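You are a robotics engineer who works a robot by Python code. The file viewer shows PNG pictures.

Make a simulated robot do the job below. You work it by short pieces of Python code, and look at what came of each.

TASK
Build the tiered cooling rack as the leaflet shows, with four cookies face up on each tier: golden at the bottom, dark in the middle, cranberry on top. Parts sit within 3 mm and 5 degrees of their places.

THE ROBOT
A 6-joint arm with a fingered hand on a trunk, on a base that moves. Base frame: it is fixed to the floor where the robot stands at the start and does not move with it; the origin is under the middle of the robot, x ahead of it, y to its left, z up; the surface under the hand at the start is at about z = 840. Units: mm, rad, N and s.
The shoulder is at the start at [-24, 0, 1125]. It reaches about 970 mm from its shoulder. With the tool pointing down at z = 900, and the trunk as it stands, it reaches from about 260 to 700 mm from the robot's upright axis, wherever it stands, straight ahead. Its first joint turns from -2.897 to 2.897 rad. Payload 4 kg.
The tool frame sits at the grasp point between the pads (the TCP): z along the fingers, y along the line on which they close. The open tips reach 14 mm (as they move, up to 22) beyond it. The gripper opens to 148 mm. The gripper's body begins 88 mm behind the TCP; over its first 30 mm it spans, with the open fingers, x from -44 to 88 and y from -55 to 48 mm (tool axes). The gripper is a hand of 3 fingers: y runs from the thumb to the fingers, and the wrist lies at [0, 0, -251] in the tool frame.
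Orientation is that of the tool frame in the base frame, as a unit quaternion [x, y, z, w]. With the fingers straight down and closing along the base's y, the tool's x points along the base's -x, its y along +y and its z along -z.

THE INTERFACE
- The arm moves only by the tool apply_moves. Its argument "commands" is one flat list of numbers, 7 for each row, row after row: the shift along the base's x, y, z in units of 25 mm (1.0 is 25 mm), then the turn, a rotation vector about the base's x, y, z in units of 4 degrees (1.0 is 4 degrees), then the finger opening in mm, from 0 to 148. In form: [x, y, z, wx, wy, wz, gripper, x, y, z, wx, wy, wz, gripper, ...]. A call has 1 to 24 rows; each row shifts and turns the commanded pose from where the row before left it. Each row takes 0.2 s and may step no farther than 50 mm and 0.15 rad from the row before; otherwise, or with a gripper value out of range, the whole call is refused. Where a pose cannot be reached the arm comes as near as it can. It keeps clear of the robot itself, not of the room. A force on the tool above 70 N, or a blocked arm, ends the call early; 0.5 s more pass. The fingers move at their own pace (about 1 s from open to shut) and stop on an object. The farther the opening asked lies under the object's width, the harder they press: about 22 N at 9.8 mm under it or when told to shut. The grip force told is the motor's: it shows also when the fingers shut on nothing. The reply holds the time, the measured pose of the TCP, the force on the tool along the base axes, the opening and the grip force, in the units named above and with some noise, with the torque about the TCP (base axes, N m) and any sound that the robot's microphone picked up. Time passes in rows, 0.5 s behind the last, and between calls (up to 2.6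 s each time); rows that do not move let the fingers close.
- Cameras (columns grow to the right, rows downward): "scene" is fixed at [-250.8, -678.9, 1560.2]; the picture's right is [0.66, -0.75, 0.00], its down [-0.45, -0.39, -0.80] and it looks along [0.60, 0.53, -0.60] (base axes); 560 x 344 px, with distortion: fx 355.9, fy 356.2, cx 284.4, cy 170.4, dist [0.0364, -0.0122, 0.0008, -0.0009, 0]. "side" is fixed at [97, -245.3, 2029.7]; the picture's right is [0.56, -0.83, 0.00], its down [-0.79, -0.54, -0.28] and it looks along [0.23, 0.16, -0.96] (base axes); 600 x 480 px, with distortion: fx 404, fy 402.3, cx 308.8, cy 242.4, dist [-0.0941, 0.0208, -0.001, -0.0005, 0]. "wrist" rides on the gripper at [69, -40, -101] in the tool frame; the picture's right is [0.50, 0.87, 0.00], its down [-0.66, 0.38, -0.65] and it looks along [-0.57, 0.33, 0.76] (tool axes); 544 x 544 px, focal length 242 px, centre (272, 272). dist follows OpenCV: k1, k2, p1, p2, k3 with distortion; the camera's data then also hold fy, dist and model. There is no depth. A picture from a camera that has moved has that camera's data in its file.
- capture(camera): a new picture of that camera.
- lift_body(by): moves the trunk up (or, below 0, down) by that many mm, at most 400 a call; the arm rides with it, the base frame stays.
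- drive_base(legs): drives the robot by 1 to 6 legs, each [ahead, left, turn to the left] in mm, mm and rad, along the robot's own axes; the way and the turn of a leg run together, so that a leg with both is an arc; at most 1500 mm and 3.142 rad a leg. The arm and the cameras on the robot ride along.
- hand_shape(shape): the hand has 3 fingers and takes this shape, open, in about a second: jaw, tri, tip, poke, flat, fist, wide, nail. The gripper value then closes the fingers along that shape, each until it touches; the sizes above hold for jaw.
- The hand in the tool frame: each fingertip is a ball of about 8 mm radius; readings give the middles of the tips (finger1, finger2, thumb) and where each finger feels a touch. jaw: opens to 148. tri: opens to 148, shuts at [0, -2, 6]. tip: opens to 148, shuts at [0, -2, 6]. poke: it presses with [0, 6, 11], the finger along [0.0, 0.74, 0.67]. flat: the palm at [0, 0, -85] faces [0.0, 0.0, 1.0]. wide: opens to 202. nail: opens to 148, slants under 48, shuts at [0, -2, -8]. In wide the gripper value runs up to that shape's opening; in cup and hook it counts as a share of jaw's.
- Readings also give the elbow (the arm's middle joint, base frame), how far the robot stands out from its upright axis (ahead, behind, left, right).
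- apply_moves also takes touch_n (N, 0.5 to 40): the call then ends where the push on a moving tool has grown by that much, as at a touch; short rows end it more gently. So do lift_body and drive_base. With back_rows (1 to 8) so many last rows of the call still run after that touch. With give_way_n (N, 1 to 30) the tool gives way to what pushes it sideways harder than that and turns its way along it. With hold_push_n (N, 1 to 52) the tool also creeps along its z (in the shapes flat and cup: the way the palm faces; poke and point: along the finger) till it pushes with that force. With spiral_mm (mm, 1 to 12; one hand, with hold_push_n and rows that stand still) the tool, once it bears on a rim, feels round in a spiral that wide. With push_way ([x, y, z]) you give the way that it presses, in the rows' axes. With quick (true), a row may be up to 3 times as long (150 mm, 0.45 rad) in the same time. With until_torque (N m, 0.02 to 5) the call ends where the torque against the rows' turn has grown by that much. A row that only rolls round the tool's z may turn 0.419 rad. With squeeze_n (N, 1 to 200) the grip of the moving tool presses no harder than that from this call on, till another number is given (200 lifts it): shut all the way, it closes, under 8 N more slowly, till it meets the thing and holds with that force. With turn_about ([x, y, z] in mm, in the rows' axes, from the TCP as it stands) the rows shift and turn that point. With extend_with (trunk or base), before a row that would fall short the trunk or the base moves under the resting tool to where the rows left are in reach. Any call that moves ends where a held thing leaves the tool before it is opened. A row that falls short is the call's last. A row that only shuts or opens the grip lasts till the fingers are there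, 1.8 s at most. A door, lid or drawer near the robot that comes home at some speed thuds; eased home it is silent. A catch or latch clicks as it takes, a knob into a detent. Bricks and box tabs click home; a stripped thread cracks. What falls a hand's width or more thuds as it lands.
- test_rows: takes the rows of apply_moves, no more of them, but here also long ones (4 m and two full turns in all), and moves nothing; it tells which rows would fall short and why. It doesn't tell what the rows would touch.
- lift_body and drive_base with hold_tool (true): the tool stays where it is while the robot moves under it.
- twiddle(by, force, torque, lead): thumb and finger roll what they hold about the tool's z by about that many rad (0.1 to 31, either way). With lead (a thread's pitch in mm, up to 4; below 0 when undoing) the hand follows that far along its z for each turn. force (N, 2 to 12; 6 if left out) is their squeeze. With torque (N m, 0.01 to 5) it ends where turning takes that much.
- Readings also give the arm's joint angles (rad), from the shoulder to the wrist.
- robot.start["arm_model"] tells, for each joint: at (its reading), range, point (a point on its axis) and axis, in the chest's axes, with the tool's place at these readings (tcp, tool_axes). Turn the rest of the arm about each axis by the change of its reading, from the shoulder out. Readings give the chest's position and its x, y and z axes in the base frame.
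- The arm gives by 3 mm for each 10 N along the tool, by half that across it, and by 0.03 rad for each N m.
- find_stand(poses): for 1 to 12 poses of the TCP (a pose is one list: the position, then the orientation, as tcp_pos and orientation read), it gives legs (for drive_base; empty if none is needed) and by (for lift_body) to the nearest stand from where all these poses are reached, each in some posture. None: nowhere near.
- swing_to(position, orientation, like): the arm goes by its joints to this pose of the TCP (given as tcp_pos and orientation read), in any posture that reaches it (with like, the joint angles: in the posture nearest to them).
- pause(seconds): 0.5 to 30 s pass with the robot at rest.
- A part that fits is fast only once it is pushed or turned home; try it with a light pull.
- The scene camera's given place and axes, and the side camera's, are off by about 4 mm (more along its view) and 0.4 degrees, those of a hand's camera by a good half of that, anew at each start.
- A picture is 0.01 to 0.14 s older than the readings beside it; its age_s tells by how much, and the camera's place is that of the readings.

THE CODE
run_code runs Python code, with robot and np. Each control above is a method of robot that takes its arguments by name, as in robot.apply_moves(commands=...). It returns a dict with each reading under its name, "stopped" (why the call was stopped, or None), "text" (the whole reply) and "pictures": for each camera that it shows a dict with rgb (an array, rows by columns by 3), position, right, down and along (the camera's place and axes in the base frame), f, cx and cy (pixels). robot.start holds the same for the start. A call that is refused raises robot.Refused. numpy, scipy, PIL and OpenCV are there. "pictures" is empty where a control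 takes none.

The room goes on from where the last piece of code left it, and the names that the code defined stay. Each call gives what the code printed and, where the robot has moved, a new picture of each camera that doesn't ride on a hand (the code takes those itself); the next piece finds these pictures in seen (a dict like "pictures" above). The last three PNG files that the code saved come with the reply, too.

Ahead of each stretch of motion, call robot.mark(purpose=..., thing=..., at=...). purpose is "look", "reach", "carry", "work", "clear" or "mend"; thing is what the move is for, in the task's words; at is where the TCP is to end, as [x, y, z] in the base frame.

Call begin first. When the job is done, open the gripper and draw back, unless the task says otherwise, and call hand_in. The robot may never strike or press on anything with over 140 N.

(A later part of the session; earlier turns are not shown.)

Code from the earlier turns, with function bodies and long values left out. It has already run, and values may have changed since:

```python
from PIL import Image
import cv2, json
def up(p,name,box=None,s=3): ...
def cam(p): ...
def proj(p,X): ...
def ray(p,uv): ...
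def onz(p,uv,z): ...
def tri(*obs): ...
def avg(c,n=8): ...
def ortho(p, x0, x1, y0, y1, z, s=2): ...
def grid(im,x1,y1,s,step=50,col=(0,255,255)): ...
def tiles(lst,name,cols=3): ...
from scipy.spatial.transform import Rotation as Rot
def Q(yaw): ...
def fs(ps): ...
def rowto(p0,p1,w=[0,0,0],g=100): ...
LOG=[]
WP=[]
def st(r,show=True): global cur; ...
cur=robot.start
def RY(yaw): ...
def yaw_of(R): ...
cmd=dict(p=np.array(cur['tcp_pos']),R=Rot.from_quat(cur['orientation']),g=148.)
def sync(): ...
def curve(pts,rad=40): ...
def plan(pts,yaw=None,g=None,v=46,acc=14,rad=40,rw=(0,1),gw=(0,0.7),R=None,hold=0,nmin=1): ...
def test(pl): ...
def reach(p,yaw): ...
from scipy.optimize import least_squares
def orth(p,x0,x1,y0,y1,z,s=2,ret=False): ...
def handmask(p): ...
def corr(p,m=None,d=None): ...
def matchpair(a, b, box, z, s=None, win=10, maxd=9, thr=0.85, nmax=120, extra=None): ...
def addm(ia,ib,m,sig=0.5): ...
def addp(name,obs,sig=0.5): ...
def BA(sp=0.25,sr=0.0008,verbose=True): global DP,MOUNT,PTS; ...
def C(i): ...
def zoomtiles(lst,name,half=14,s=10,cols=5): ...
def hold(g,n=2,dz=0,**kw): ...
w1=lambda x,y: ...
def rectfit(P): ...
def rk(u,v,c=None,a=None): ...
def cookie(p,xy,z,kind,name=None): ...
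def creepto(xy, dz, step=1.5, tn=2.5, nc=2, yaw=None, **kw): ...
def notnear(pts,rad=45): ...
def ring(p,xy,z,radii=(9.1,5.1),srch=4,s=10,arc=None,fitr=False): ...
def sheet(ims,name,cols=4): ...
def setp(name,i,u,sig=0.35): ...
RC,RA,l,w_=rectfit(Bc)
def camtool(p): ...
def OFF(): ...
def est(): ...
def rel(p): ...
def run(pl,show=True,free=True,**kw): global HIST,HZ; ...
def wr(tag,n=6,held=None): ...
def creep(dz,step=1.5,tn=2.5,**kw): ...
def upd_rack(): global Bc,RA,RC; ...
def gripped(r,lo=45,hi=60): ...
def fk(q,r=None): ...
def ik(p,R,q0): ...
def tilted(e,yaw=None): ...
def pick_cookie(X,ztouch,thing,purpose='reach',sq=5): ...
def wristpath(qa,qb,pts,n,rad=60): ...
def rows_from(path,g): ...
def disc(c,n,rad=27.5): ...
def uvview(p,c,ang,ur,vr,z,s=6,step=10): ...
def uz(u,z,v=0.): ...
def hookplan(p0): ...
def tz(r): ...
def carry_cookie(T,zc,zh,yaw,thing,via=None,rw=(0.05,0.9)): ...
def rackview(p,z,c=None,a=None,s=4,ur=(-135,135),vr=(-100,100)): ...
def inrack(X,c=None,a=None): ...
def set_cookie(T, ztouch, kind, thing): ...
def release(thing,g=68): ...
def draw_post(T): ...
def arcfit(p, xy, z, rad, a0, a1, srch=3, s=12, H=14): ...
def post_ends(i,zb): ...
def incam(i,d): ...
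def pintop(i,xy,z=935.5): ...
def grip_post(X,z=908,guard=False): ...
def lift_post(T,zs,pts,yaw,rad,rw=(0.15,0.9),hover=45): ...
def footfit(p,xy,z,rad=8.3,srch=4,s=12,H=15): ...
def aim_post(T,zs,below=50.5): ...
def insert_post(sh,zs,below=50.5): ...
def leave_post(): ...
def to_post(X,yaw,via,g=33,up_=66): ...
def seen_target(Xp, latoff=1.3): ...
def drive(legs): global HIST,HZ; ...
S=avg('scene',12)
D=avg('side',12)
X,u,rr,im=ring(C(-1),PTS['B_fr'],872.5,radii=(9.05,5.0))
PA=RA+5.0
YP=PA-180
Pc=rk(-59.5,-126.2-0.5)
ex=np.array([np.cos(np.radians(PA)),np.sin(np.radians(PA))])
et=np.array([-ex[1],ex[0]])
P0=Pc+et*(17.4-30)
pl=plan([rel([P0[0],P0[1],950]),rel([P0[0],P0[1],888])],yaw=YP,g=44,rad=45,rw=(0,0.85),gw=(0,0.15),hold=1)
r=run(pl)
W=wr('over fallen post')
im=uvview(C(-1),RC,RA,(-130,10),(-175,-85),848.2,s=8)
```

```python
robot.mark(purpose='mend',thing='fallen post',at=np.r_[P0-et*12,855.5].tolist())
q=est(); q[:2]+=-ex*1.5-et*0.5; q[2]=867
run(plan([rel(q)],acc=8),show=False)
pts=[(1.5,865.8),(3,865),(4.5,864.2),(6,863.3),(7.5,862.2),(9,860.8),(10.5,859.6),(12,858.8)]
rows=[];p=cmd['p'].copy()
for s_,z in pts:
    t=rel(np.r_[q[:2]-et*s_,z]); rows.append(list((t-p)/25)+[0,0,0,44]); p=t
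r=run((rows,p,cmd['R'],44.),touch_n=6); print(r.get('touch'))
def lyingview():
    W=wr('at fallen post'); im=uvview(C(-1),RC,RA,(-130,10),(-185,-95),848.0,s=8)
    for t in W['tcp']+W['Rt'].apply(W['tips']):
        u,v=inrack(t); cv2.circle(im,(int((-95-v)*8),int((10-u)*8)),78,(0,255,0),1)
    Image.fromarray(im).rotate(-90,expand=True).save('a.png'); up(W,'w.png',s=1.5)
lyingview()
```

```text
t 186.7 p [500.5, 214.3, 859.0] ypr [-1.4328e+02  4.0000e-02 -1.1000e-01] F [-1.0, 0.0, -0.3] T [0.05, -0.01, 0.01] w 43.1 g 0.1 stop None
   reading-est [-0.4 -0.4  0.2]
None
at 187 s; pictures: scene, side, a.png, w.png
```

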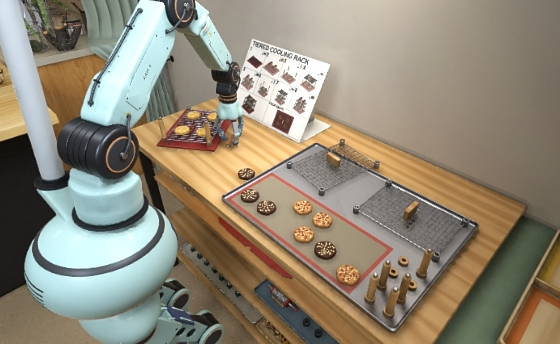

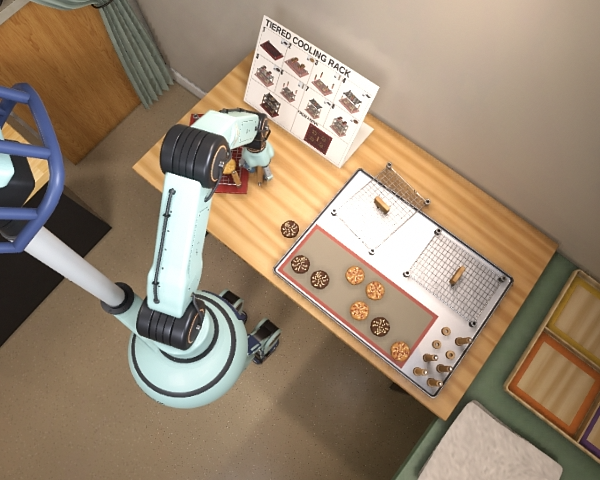

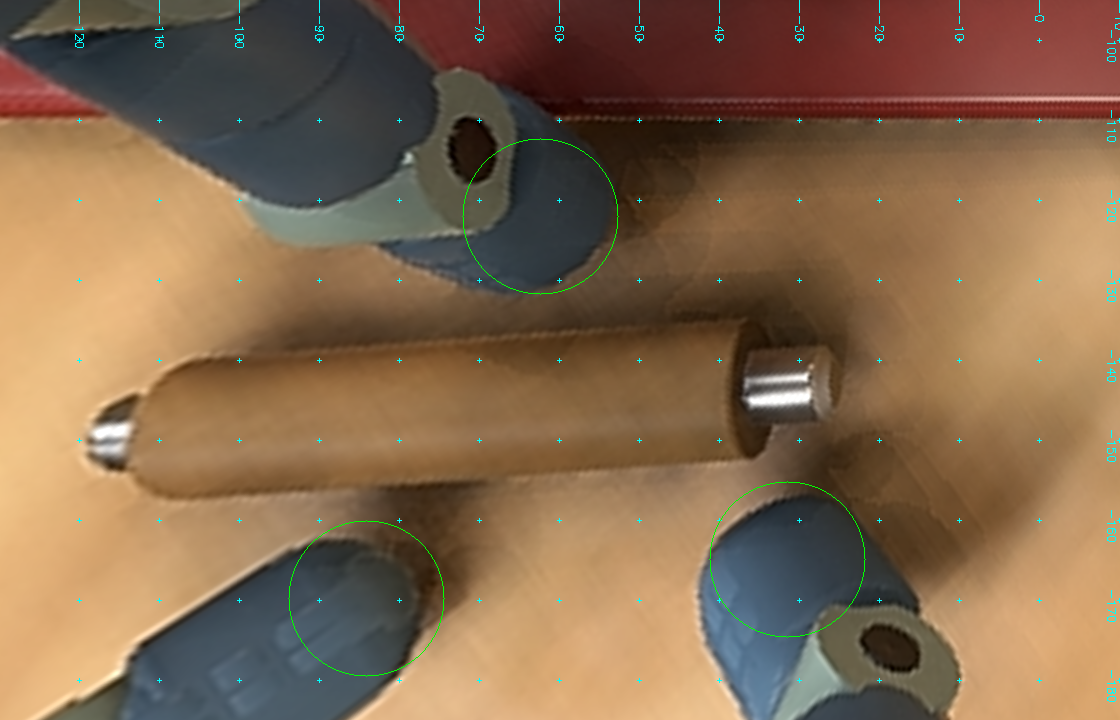

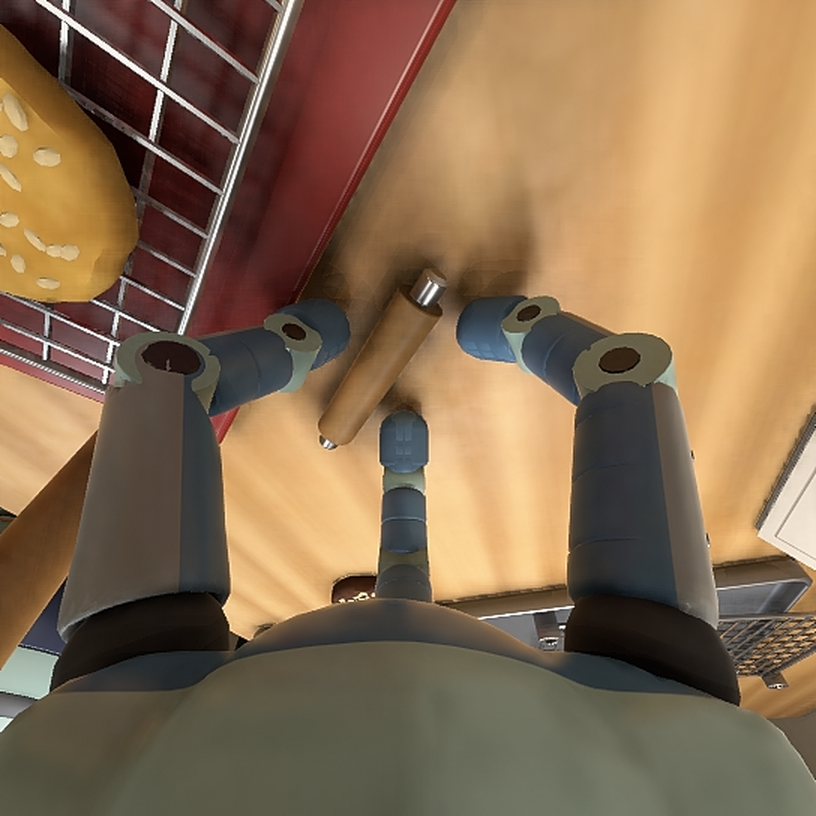

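```python
d=np.r_[et*1.5-ex*1.0,0]
robot.mark(purpose='mend',thing='fallen post',at=np.r_[(est()+d)[:2],855.3].tolist())
rows=[list((d/2+[0,0,-0.7])/25)+[0,0,0,44]]*2+[[0,0,-1.1/25,0,0,0,44]]*6
r=run((rows,cmd['p']+d+[0,0,-8],cmd['R'],44.),touch_n=2.5); assert r['stopped']
r=hold(12,2,squeeze_n=7); print(r['fingertips']); lyingview()
```

```text
t 188.7 p [500.8, 216.5, 856.2] ypr [-1.4328e+02  1.1000e-01  4.0000e-02] F [0.1, -0.1, 0.8] T [-0.03, 0.03, 0.01] w 43.4 g 0.1 stop stopped in row 8: the force on the tool changed by as much as was asked; the commanded pose now lies on the row's line, as far along as the tool got
t 190.0 p [498.9, 214.6, 856.4] ypr [-1.4328e+02  4.0000e-02 -1.1000e-01] F [-0.4, -0.1, 1.7] T [-0.01, 0.02, 0.01] w 18.3 g 7.1 stop None
   ['touch: [[9.7, 4.1, 5.6], [-10.1, 3.6, 6.2], [0.1, -13.8, 8.1]]']
[[10.2, 9.0, 4.2], [-10.2, 9.2, 4.1], [-0.1, -17.3, 7.7]]
at 190 s; pictures: scene, side, a.png, w.png
```

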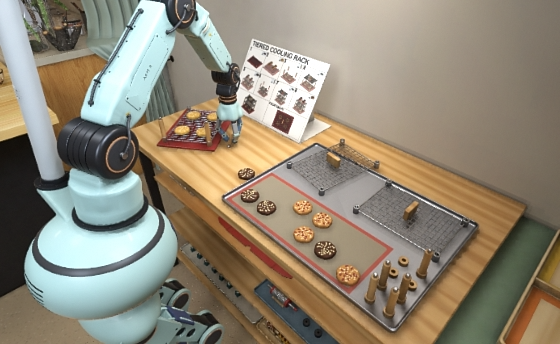

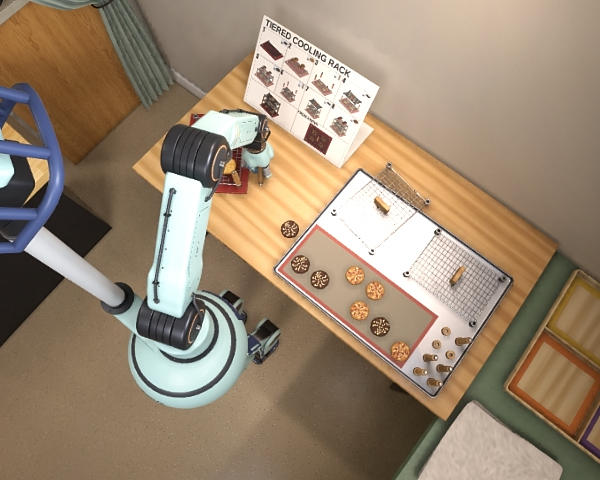

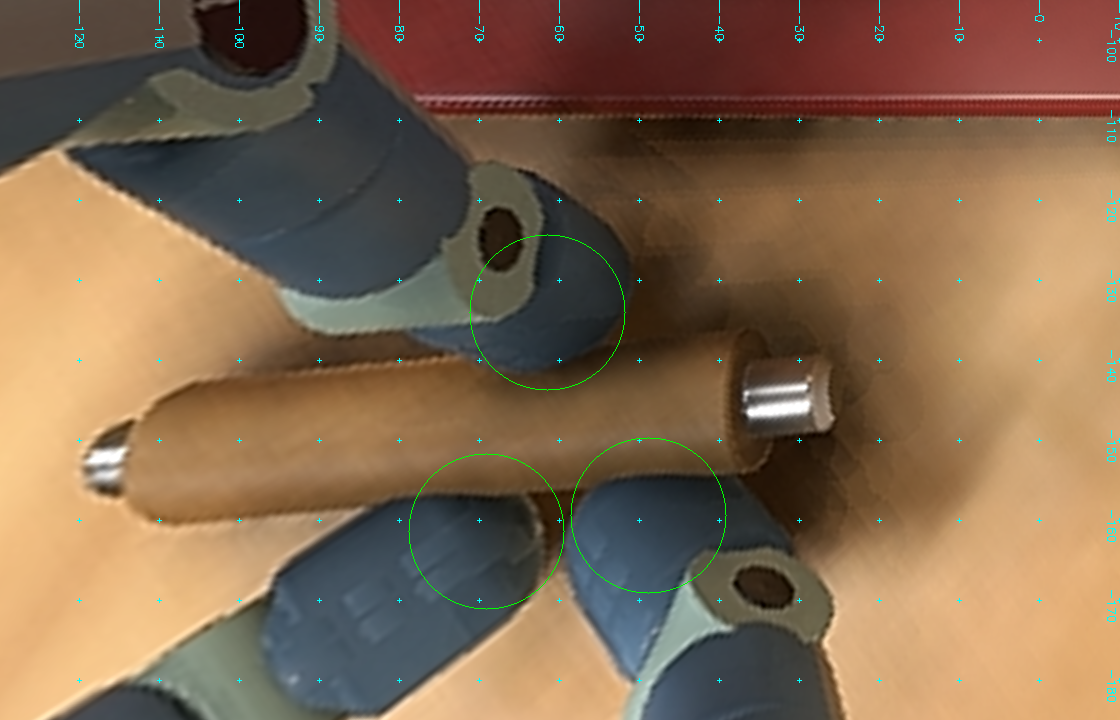

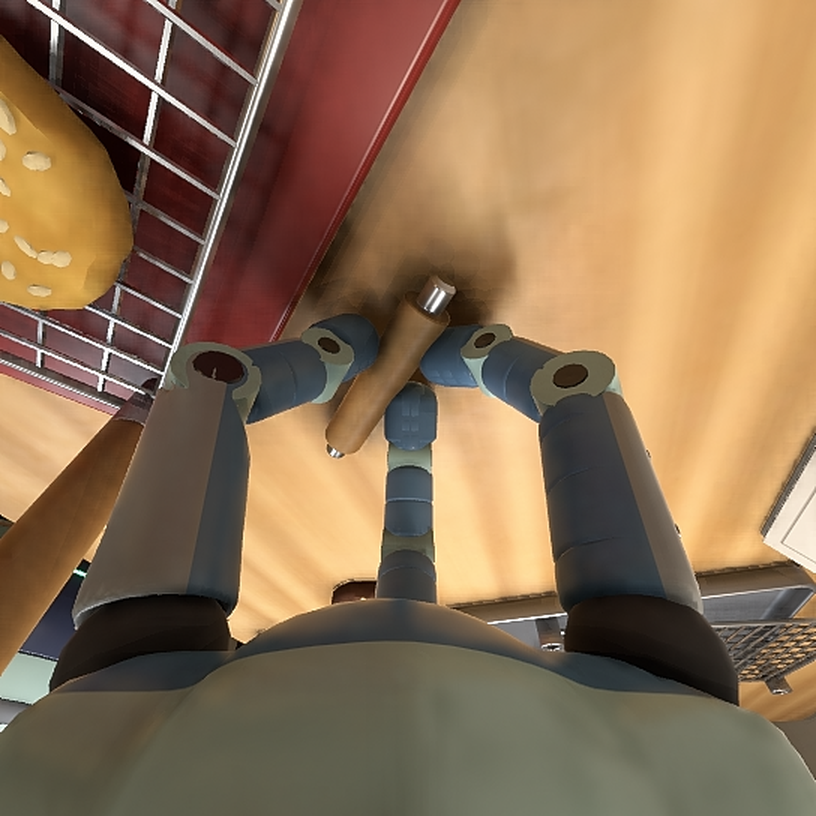

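```python
Wa=WP[-1]
robot.mark(purpose='mend',thing='fallen post',at=(est()+[0,0,20]).tolist())
r=run(plan([cmd['p']+[0,0,20]],acc=6,hold=1)); print(r['fingertips'])
Wb=wr('lying post lifted'); tiles([(Wa,(190,160,350,330),5),(Wb,(190,160,350,330),5)],'a.png',2)
def horiz(az,e=0):
    z=np.array([np.cos(np.radians(az))*np.cos(np.radians(e)),np.sin(np.radians(az))*np.cos(np.radians(e)),-np.sin(np.radians(e))]); y=np.cross(z,[0,0,1]); y/=np.linalg.norm(y); x=np.cross(y,z)
    return Rot.from_matrix(np.c_[x,y,z])
for az in(50,60,70,80):
    Rh=horiz(az); Ph=np.array([618,366,918])-Rh.apply([0,-5,8]); q,err=ik(Ph,Rh,[-0.1,1.0,0,1.3,-1.2,-1.3,2.5]); print(az,q.round(2),round(err,2),(Ph+Rh.apply([0,0,-251])).round())
    q,err=ik(Ph,Rh,[-0.1,1.0,0,1.3,1.8,1.3,-0.5]); print('   ',q.round(2),round(err,2))
print(cur['joint angles'])
```

```text
t 191.1 p [499.1, 215.1, 874.3] ypr [-1.4328e+02  1.1000e-01  4.0000e-02] F [-0.4, 0.1, 0.7] T [0.03, -0.04, -0.01] w 17.6 g 6.8 stop None
   reading-est [-0.1 -0.2 -1. ]
   ['touch: [[8.5, 3.2, 6.1], [-8.8, 3.3, 5.8], [0.0, -13.3, 7.0]]']
[[9.3, 9.7, 3.9], [-8.4, 9.2, 3.3], [-0.2, -18.5, 7.1]]
50 [-0.25  1.01  0.    1.77 -0.68 -1.37  1.69] 0.0 [455. 164. 918.]
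    [-0.25  1.01  0.    1.77  2.47  1.37 -1.46] 0.0
60 [-0.19  1.04  0.    1.66 -0.93 -1.36  1.81] 0.0 [493. 139. 918.]
    [-0.19  1.04  0.    1.65  2.22  1.36 -1.34] 0.0
70 [-0.15  1.09  0.    1.5  -1.16 -1.37  1.95] 0.0 [534. 121. 918.]
    [-0.15  1.09  0.    1.5   1.99  1.37 -1.19] 0.0
80 [-0.12  1.16  0.    1.3  -1.36 -1.42  2.11] 0.0 [578. 110. 918.]
    [-0.12  1.16  0.    1.3   1.78  1.42 -1.04] 0.0
[-0.342, 0.625, 0.0, 1.724, -0.072, 0.668, 1.288]
at 191 s; pictures: scene, side, a.png
```

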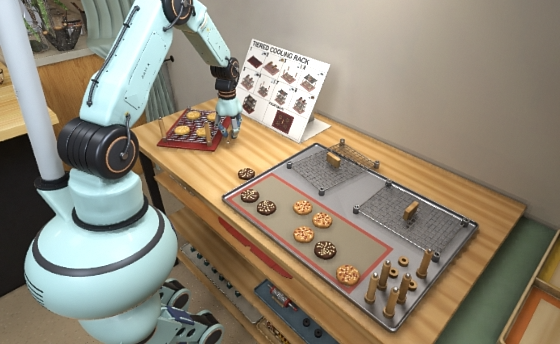

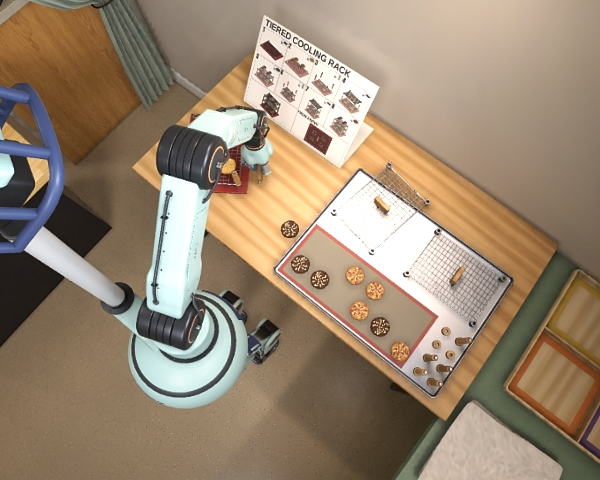

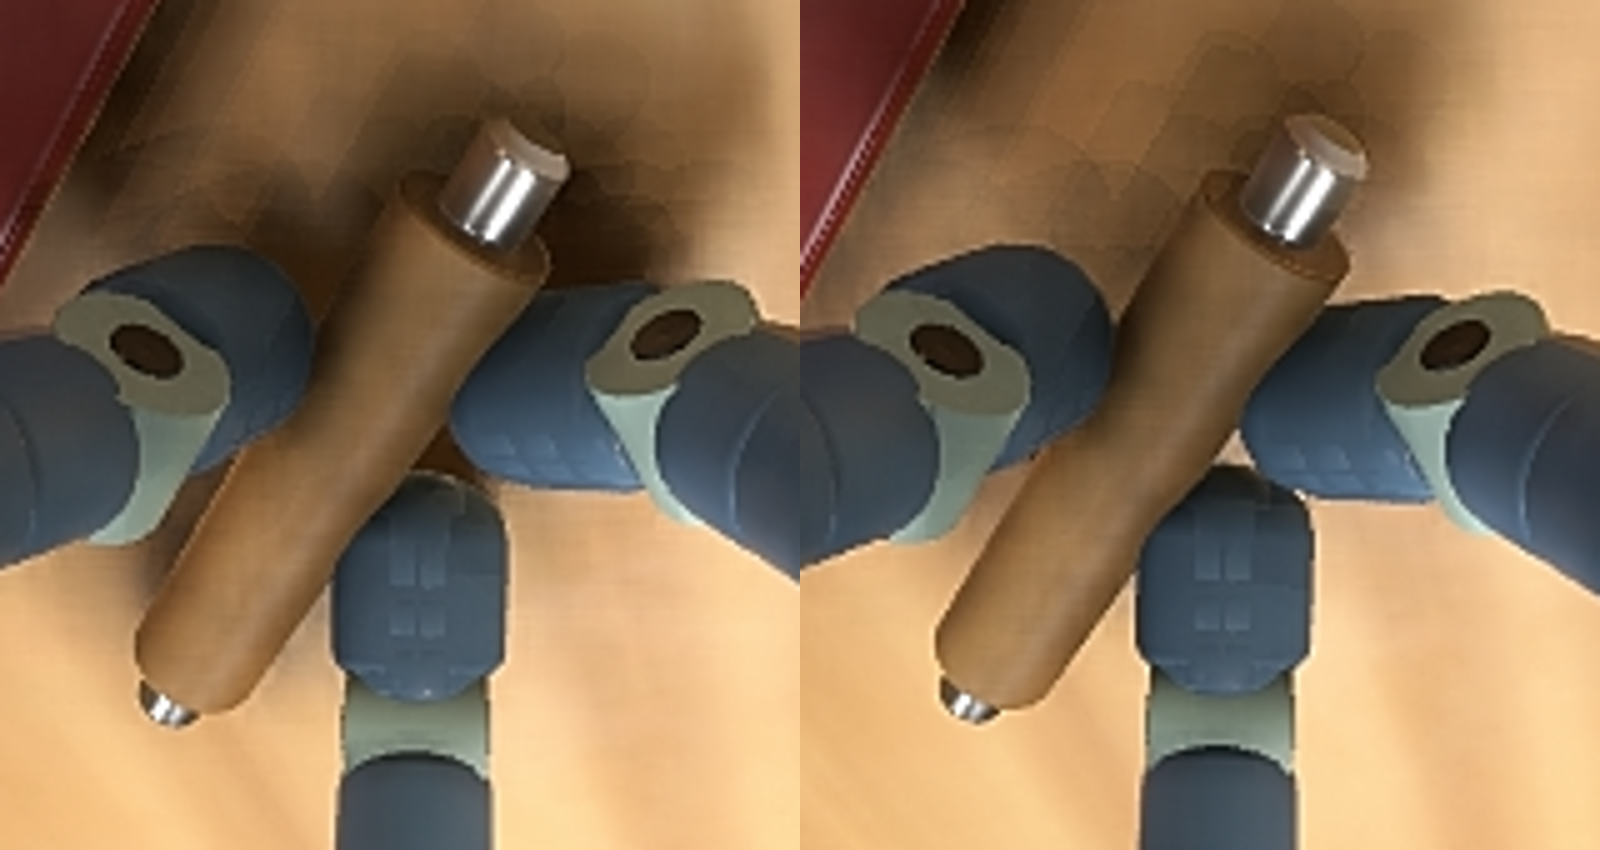

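```python
AZ=68; Rh=horiz(AZ); S_=np.array([618.3,366.3,872.5])
Ph=np.r_[S_[:2],963]-Rh.apply([0,-5,8]); qh,err=ik(rel(Ph),Rh,[-0.15,1.09,0,1.5,-1.16,-1.37,1.95]); print(qh.round(2),err)
qa,_=ik(cmd['p'],cmd['R'],cur['joint angles'])
pb=cmd['p']+[8,0,28]; qa,_=ik(pb,cmd['R'],qa)
path=wristpath(qa,qh,[pb,[535,235,960],rel(Ph+[-8,-18,6]),rel(Ph)],20,rad=50); path[-1]=(rel(Ph),Rh,qh)
rows0=[list((pb-cmd['p'])*k/25)+[0,0,0,12] for k in(0.35,0.65)]
save=dict(cmd); cmd['p']=pb; rows,p_,R_,g_=rows_from(path,12); cmd.update(save); pl=(rows0+rows+[[0]*6+[12]],p_,R_,g_)
top=np.array([413.6,240.5,950])
for (X,Rr,q),row in list(zip(path[1:],rows))[::2]:
    ax=X+Rr.apply(np.c_[np.zeros(30),np.zeros(30),np.linspace(0,-251,30)]); print(X.round(),'low end',(X+Rr.apply([-56,-5,8])).round(),'hand-post',np.linalg.norm(ax-top,axis=1).min().round(),'cam',(X+Rr.apply([69,-40,-101])).round(),round(np.linalg.norm(row[3:6])*np.radians(4),3))
test(pl)
```

```text
[-0.16  0.97  0.    1.6  -1.12 -1.35  1.96] 2.831068712794149e-13
[509. 216. 907.] low end [461. 187. 898.] hand-post 97.0 cam [ 537.  290. 1009.] 0.03
[517. 222. 923.] low end [473. 191. 906.] hand-post 98.0 cam [ 524.  295. 1030.] 0.102
[528. 232. 941.] low end [490. 200. 914.] hand-post 104.0 cam [ 513.  299. 1050.] 0.096
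[541. 246. 954.] low end [510. 214. 919.] hand-post 113.0 cam [ 506.  302. 1064.] 0.091
[555. 263. 962.] low end [530. 234. 920.] hand-post 120.0 cam [ 503.  304. 1072.] 0.088
[569. 281. 964.] low end [550. 256. 917.] hand-post 123.0 cam [ 504.  303. 1073.] 0.089
[583. 300. 966.] low end [569. 281. 914.] hand-post 123.0 cam [ 509.  300. 1072.] 0.096
[596. 318. 968.] low end [587. 308. 912.] hand-post 124.0 cam [ 518.  294. 1066.] 0.105
[609. 338. 968.] low end [604. 337. 911.] hand-post 129.0 cam [ 530.  286. 1055.] 0.118
[619. 354. 965.] low end [617. 362. 909.] hand-post 144.0 cam [ 543.  279. 1037.] 0.091
23 rows: every row is in reach
at 191 s; pictures: scene, side
```

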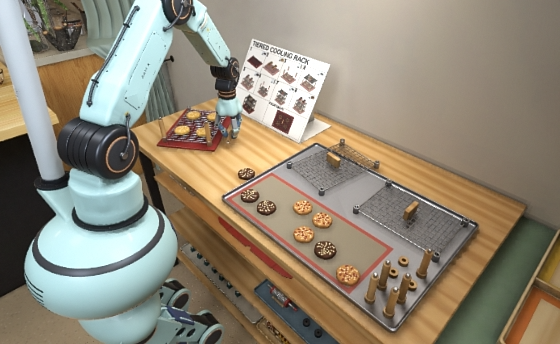

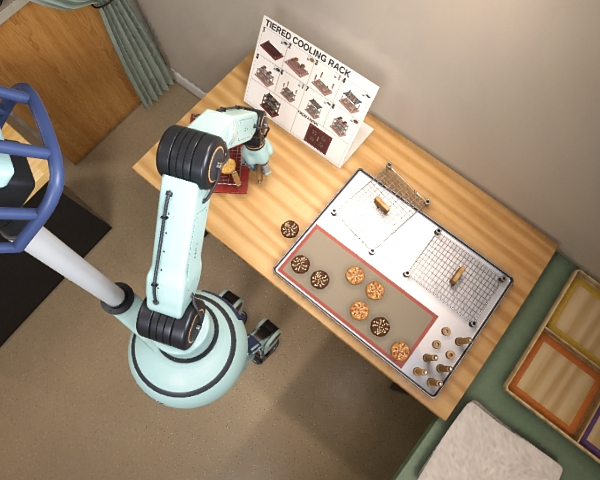

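```python
robot.mark(purpose='mend',thing='fallen post',at=Ph.tolist())
r=run(pl); print(r['fingertips'],r['joint angles'])
W=wr('level over fr'); up(W,'w.png',s=2); up(avg('scene',6),'a.png',(170,50,330,180),7)
```

```text
t 195.9 p [618.6, 356.9, 963.3] ypr [-29.36  89.82  82.49] F [0.4, 0.2, -0.2] T [-0.02, 0.0, -0.02] w 17.3 g 6.9 stop None
   reading-est [-1.1 -0.1  0.2]
   ['touch: [[8.9, 3.1, 5.0], [-7.9, 3.3, 5.0], [-0.3, -13.0, 6.7]]']
[[9.3, 9.7, 3.9], [-7.9, 9.1, 4.4], [0.4, -18.1, 8.0]] [-0.157, 0.974, 0.0, 1.597, -1.117, -1.347, 1.95]
at 196 s; pictures: scene, side, w.png, a.png
```

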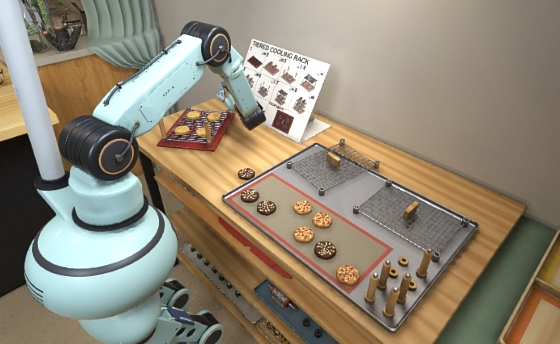

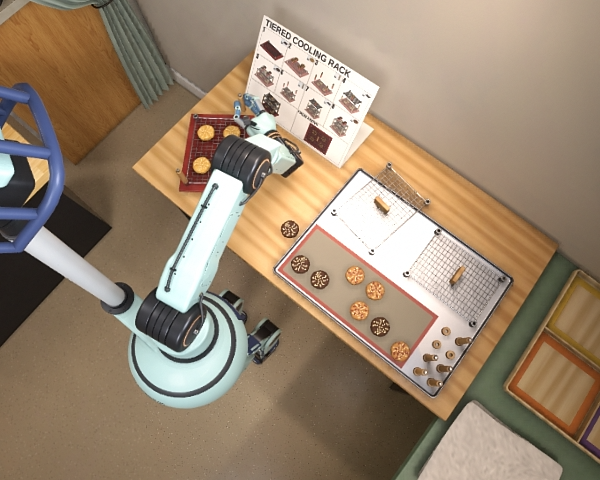

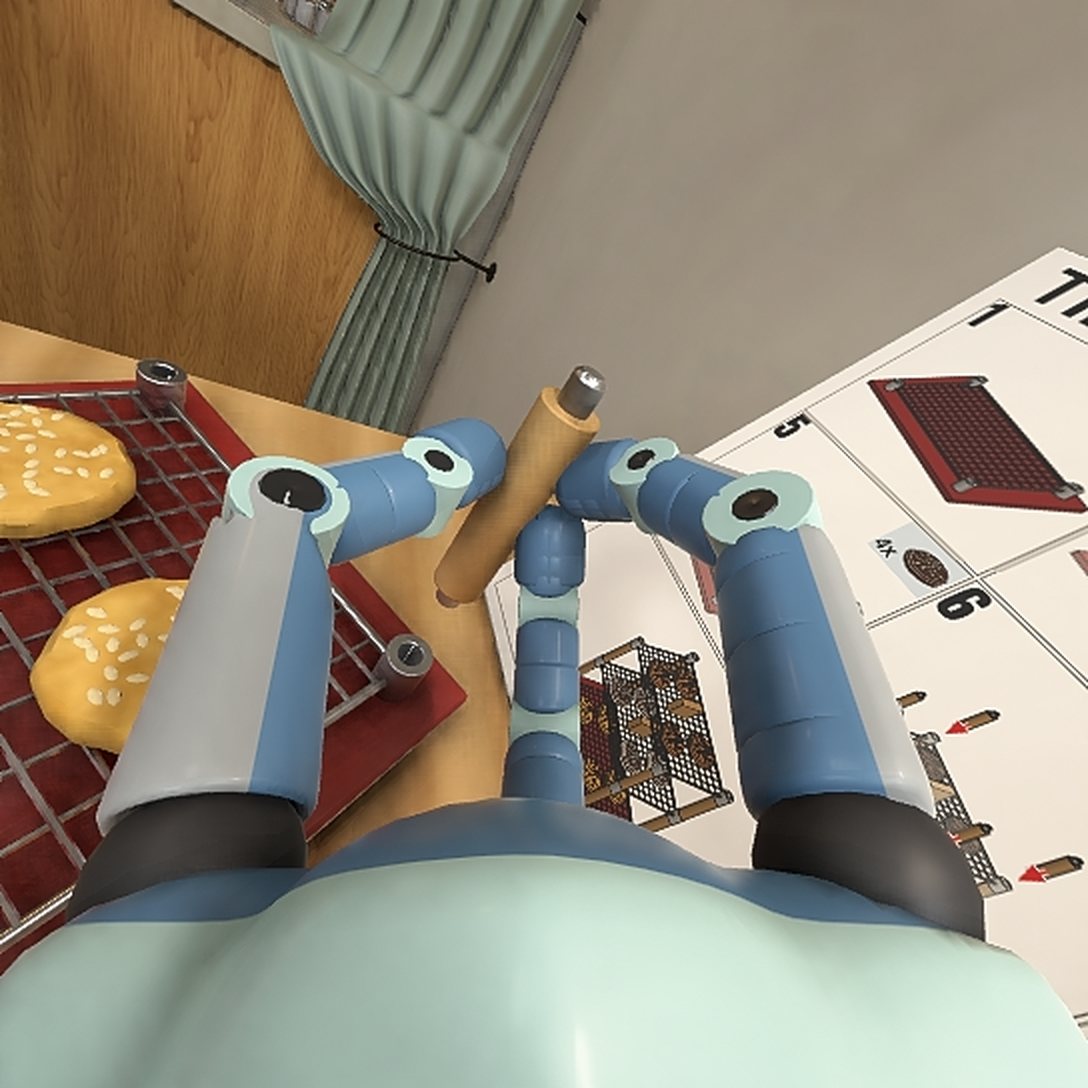

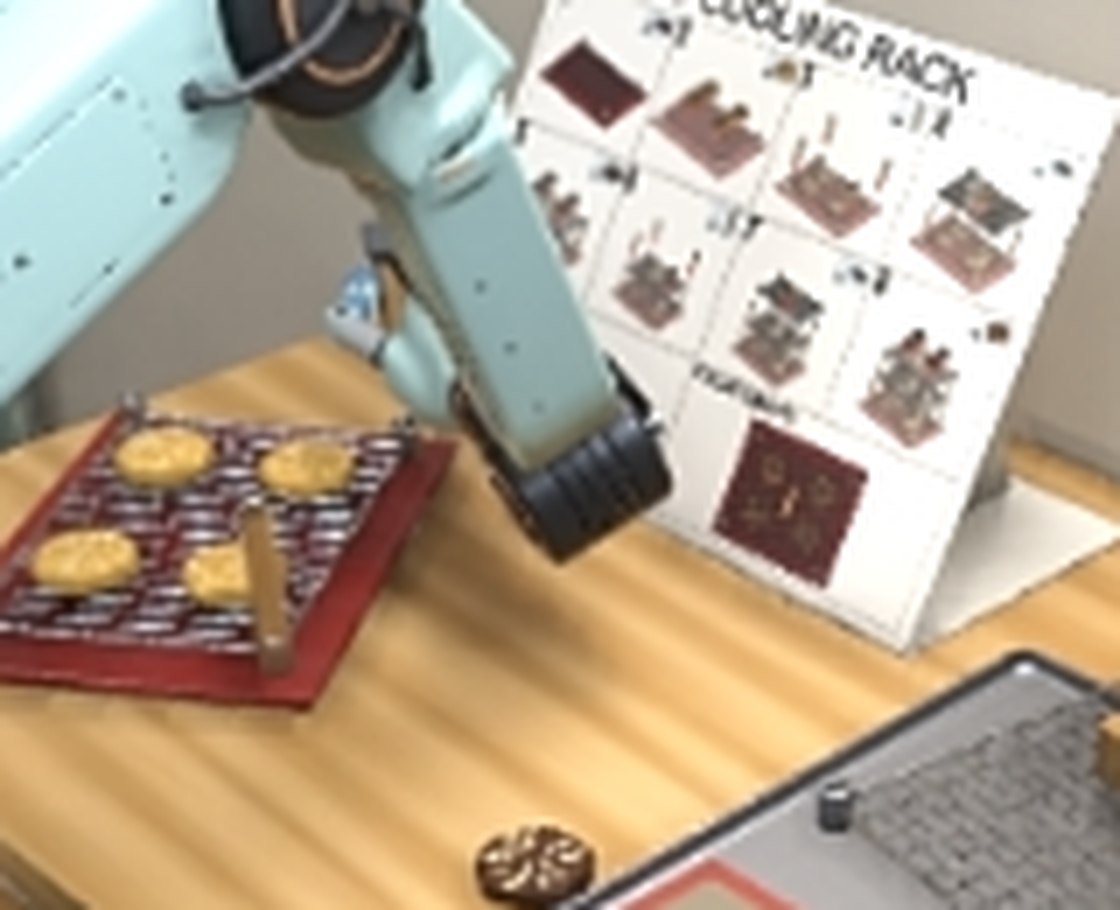

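```python
def postpts(p,B,a,rs=8.0,L=70,rp=4.4,lp=9):
    # B: middle of the lower shoulder, a: axis; returns outline pieces as lists of 3-D points
    c=p['position']; out=[]
    def frame(X):
        w=c-X; w-=a*(w@a); d=np.linalg.norm(w); w/=d; return w,np.cross(a,w),d
    def side(s0,s1,r,n):
        w,t,d=frame(B); al=np.arccos(r/d)
        for sg in(1,-1): out.append(B+np.outer(np.linspace(s0,s1,n),a)+r*(w*np.cos(al)+sg*t*np.sin(al)))
    def circ(s,r,a0,a1,n):
        w,t,d=frame(B); th=np.radians(np.linspace(a0,a1,n)); out.append(B+s*a+r*(np.outer(np.cos(th),w)+np.outer(np.sin(th),t)))
    side(2,L-2,rs,40); circ(0.3,rs,-80,80,20); circ(L,rs,-120,120,25); side(L+1,L+lp-2,rp,6); circ(L,rp,-80,80,10); circ(L+lp-1.5,rp,100,260,10); circ(-lp+1.5,rp,-60,60,8)
    return out
def edgefit(p,make,x0,prior,it=6,srch=3.0,skip=None):
    img=np.log(p['rgb'].astype(np.float32)+15); img=cv2.GaussianBlur(img,(0,0),0.6); a=p['rgb'].astype(int)
    hand=cv2.dilate(((a[...,2]>a[...,0]+6)&(a[...,2]<170)).astype(np.uint8),np.ones((5,5),np.uint8)); x=np.array(x0,float)
    for k in range(it):
        pcs=[proj(p,P) for P in make(x)]; U=np.vstack(pcs); N=np.vstack([np.gradient(u,axis=0)[:,::-1]*[1,-1] for u in pcs]); N/=np.linalg.norm(N,axis=1,keepdims=True)
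        ts=np.arange(-srch,srch+.01,0.2) if k<it-2 else np.arange(-1.6,1.61,0.2); Q_=(U[:,None]+ts[None,:,None]*N[:,None]-0.5).astype(np.float32)
        g=lambda o:cv2.remap(img,Q_[...,0]+np.float32(o)*N[:,None,0].astype(np.float32),Q_[...,1]+np.float32(o)*N[:,None,1].astype(np.float32),cv2.INTER_CUBIC)
        G=np.linalg.norm(g(0.5)-g(-0.5),axis=2); j=G.argmax(1); ok=(j>0)&(j<len(ts)-1)&(G.max(1)>0.05)&(hand[np.clip(U[:,1].astype(int),0,543),np.clip(U[:,0].astype(int),0,543)]==0)
        Tg=U+ts[j][:,None]*N
        f=lambda y:np.r_[(((np.vstack([proj(p,P) for P in make(y)])-Tg)*N).sum(1)/0.5)[ok],prior(y)]
        s=least_squares(f,x,loss='soft_l1'); x=s.x
    return x,np.sqrt(np.diag(np.linalg.inv(s.jac.T@s.jac))),ok.sum()
def overlay(p,pieces,box,s=6):
    im=np.array(Image.fromarray(p['rgb']).crop(box).resize(((box[2]-box[0])*s,(box[3]-box[1])*s),Image.BICUBIC))
    for P in pieces:
        for u in (proj(p,P)-box[:2])*s: cv2.circle(im,(int(u[0]),int(u[1])),1,(0,255,0),-1)
    return im
ims=[]
ia=[k for k,p in enumerate(WP) if p['tag']=='at fallen post'][-1]
def toolpost(i):
    p=C(i); t=WP[i]['tcp']; Rr=WP[i]['Rt']
    def make(x,**k):
        a=Rr.apply(np.array([1,x[3],x[4]])/np.linalg.norm([1,x[3],x[4]])); return postpts(p,t+Rr.apply([0,x[1],x[2]])+a*x[0],a,**k)
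    return p,t,Rr,make
p,t,Rr,make=toolpost(ia)
x,sd,n_=edgefit(p,lambda y:make(y,rs=y[5],L=y[6]),[-46,-4.5,8,0,0,8,70],lambda y:[(y[2]-(t[2]-848))/0.1,y[4]/0.003]); print('on table',x.round(3),sd.round(3),n_); ims.append(overlay(p,make(x,rs=x[5],L=x[6]),(195,170,325,350)))
RS,LL=x[5],x[6]; xt=x.copy()
p,t,Rr,make=toolpost(len(WP)-1)
x,sd,n_=edgefit(p,lambda y:make(y,rs=RS,L=LL),xt[:5],lambda y:[(y[1]-xt[1])/0.7,(y[2]-xt[2])/1.0]); print('held',x.round(3),sd.round(3),n_); ims.append(overlay(p,make(x,rs=RS,L=LL),(195,170,325,350)))
sheet(ims,'a.png',2)
for n in('B_fr','B_fl'):
    X,u,rr,im=ring(C(-1),PTS[n],872.5,radii=(9.05,5.0)); print(n,X.round(1),(X-PTS[n]).round(1))
```

```text
on table [-4.618e+01 -4.328e+00  8.261e+00 -4.000e-03 -1.000e-03  8.510e+00
  7.108e+01] [0.24  0.05  0.107 0.002 0.003 0.042 0.267] 126
held [-4.6277e+01 -4.2380e+00  8.5960e+00 -6.0000e-03 -1.4000e-02] [0.228 0.113 0.404 0.002 0.005] 124
B_fr [618.8 367.2 872.5] [ 0.8  1.4 -1.1]
B_fl [529.1 512.1 872.5] [ 0.9  2.6 -2.4]
at 196 s; pictures: a.png
```

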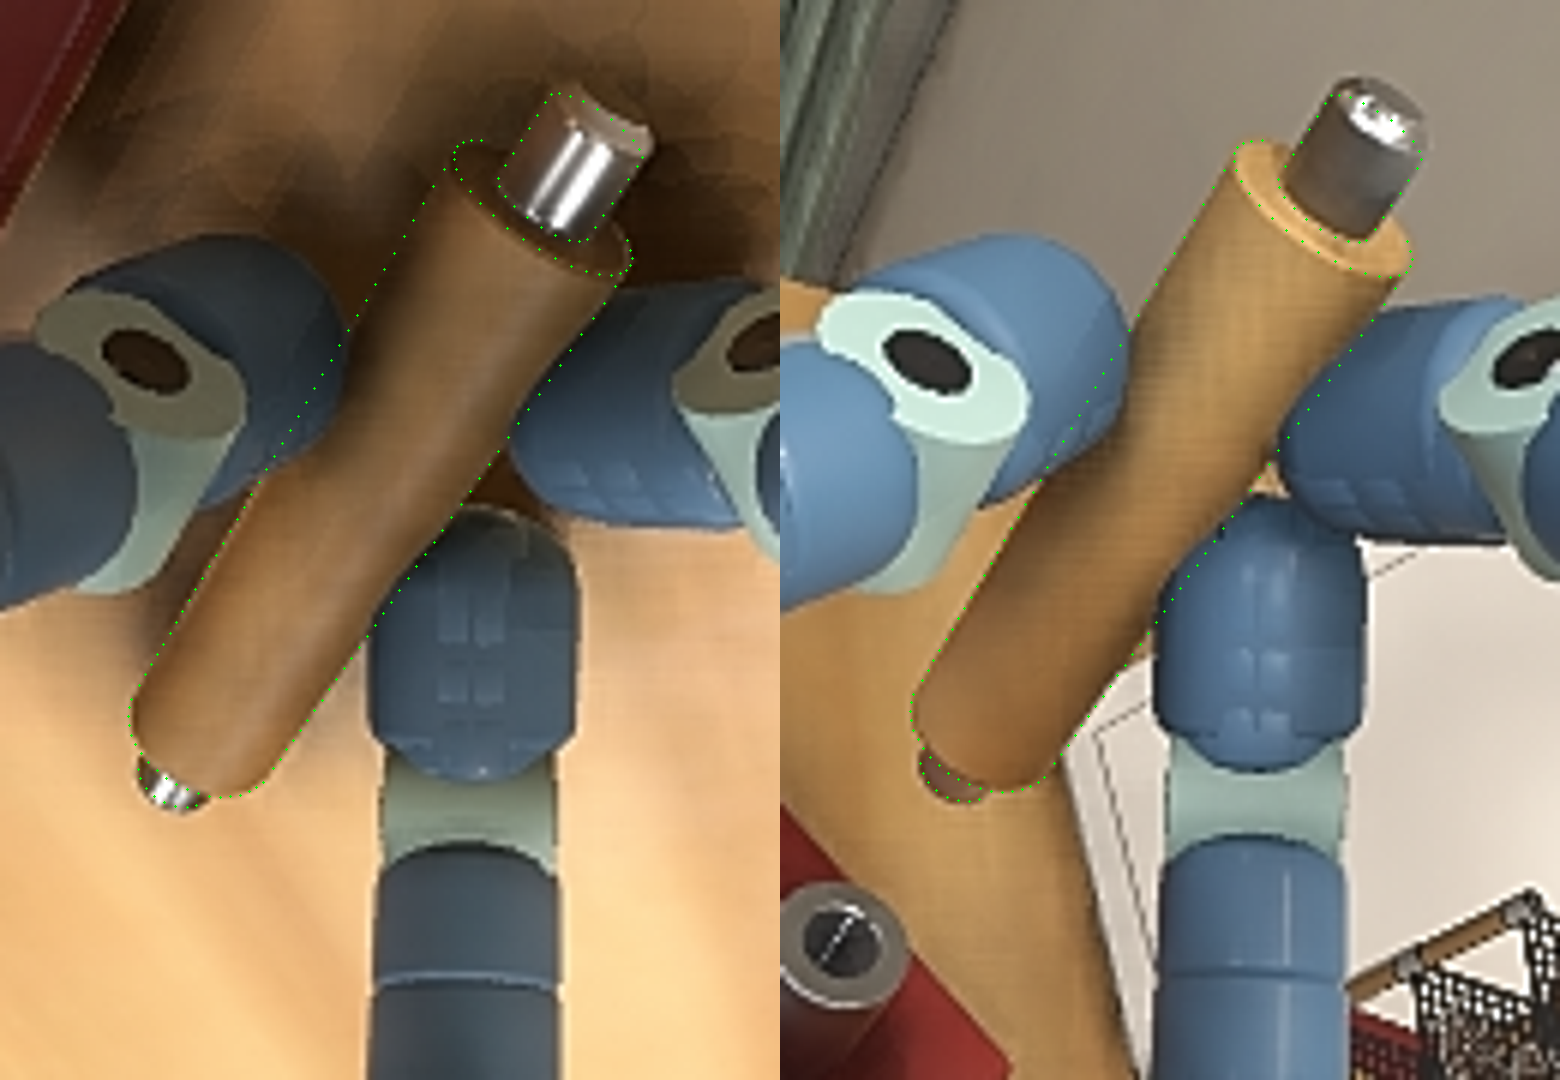

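```python
def pin_and_sleeve():
    global x
    p,t,Rr,make=toolpost(len(WP)-1)
    x,sd,n_=edgefit(p,lambda y:make(y,rs=RS,L=LL),x[:5],lambda y:[(y[1]-xt[1])/0.7,(y[2]-xt[2])/1.0])
    a=Rr.apply(np.array([1,x[3],x[4]])/np.linalg.norm([1,x[3],x[4]])); tip=t+Rr.apply([0,x[1],x[2]])+a*(x[0]-9)
    Xs,u,rr,im=ring(p,S_,872.5,radii=(9.05,5.0),srch=3); print('tip',tip.round(1),'axis',a.round(3),'sleeve',Xs.round(1),'shift',(Xs-tip).round(1))
    th=np.linspace(0,6.28,30); Image.fromarray(overlay(p,make(x,rs=RS,L=LL)+[Xs+9.05*np.c_[np.cos(th),np.sin(th),0*th]],(180,170,325,360))).save('a.png')
    return Xs-tip
d=pin_and_sleeve()
robot.mark(purpose='mend',thing='fallen post',at=(est()+d+[0,0,-9]).tolist())
q=cmd['p']+d+[0,0,7]; run(plan([q+[0,0,10],q],rad=8,acc=7,hold=1))
W=wr('level at mouth'); d=pin_and_sleeve(); up(avg('scene',4),'b.png',(170,50,330,180),6)
```

```text
tip [619.2 367.6 908.2] axis [-0.015 -0.01   1.   ] sleeve [618.8 367.2 872.5] shift [ -0.4  -0.4 -35.7]
t 197.2 p [619.4, 355.9, 935.1] ypr [-22.29  89.71  89.67] F [-1.2, -0.5, -0.5] T [-0.01, -0.02, 0.03] w 17.3 g 6.7 stop None
   reading-est [ 0.1 -0.6  0.5]
   ['touch: [[8.3, 3.1, 5.2], [-7.5, 2.4, 4.9], [0.0, -12.7, 6.8]]']
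tip [619.9 366.6 879.6] axis [-0.019 -0.018  1.   ] sleeve [618.5 367.8 872.5] shift [-1.4  1.2 -7.1]
at 197 s; pictures: scene, side, a.png, b.png
```

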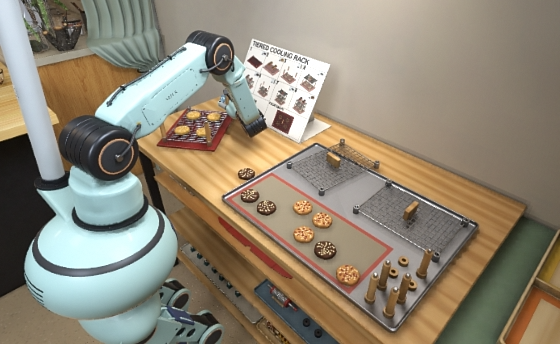

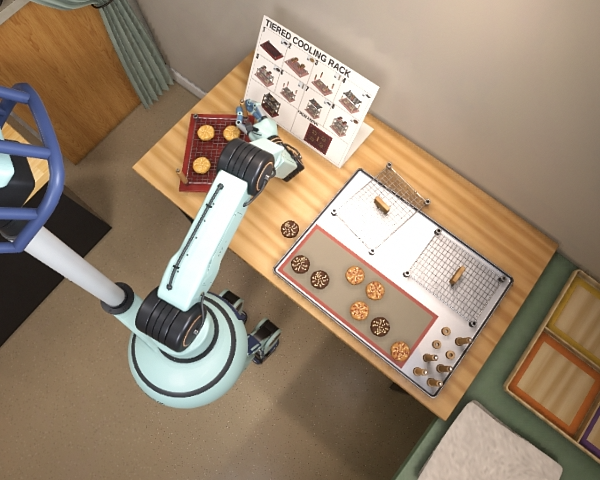

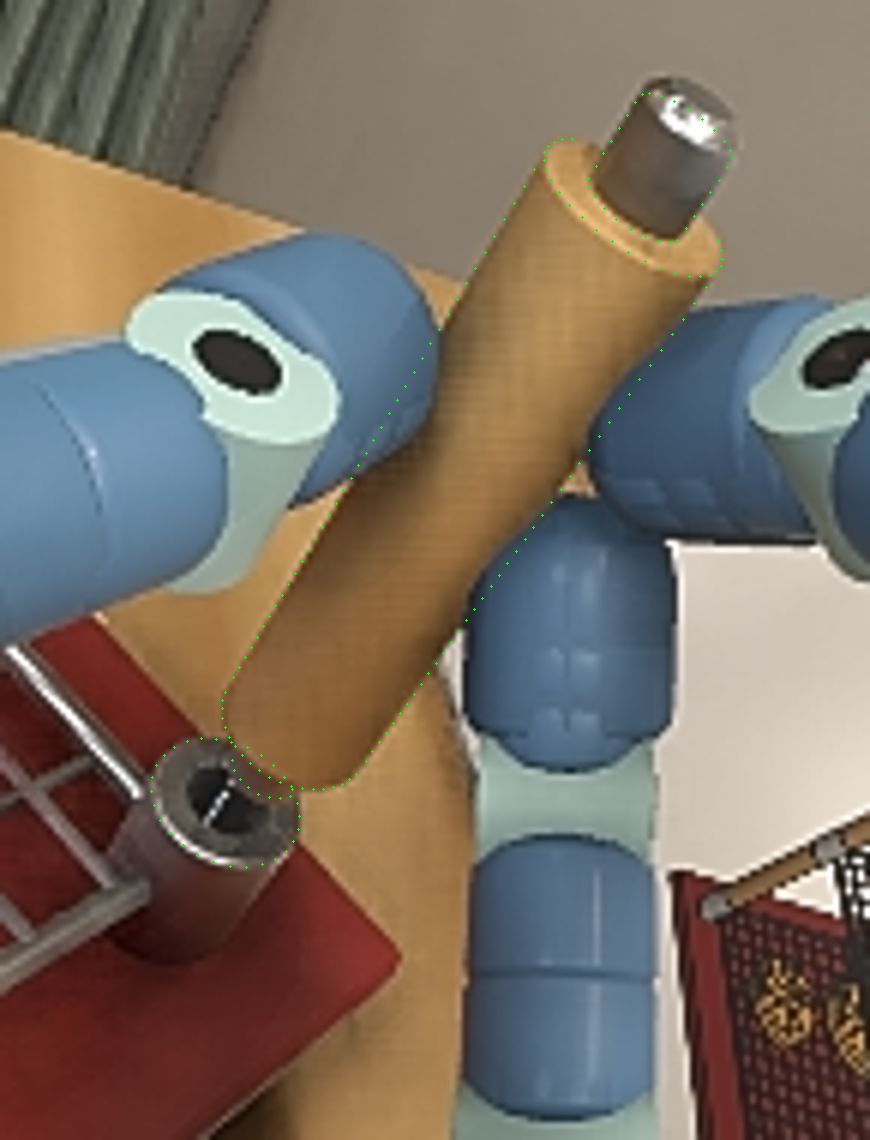

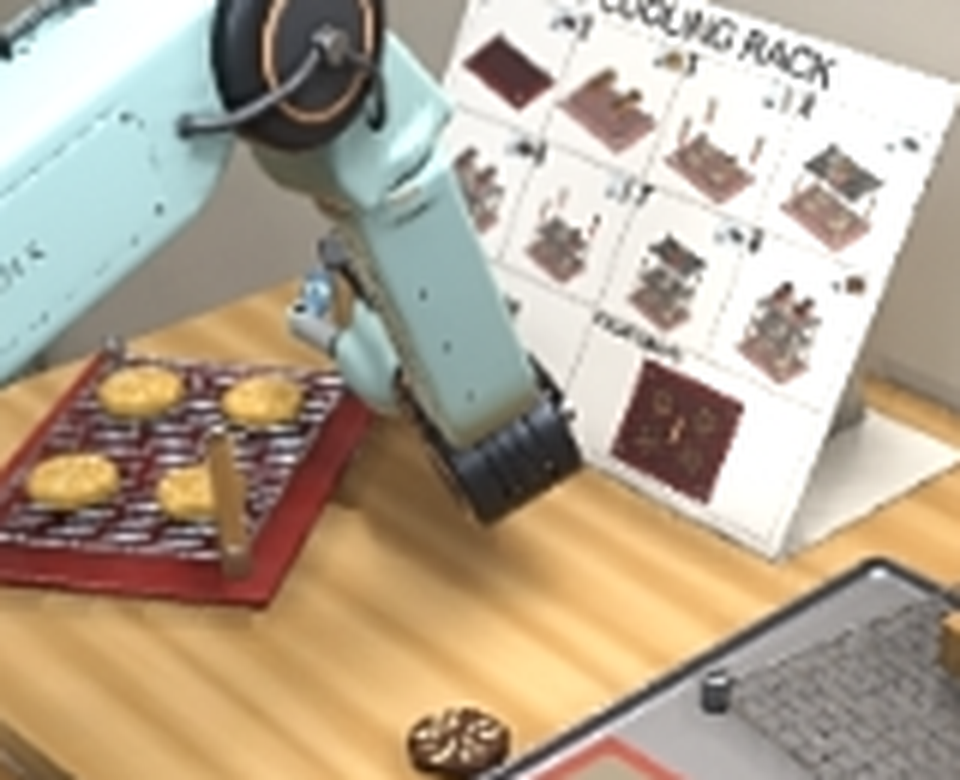

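```python
robot.mark(purpose='mend',thing='fallen post',at=(est()+[-1.4,1,-16]).tolist())
rows=[[-0.7/25,0.5/25,-1.2/25,0,0,0,12]]*2+[[0,0,-1.3/25,0,0,0,12]]*14
r=run((rows,cmd['p']+[-1.4,1.0,-20.6],cmd['R'],12.),touch_n=3); print(r.get('touch'))
W=wr('level seated'); up(W,'a.png',(180,170,325,360),6)
```

```text
t 200.9 p [617.5, 357.1, 919.1] ypr [-11.01  89.89 101.01] F [0.0, 0.1, 0.4] T [-0.01, -0.01, 0.03] w 17.0 g 7.3 stop stopped in row 16: the force on the tool changed by as much as was asked; the commanded pose now lies on the row's line, as far along as the tool got
[[9.1, 3.1, 5.7], [-7.6, 3.1, 5.5], [-0.1, -12.5, 7.0]]
at 201 s; pictures: scene, side, a.png
```

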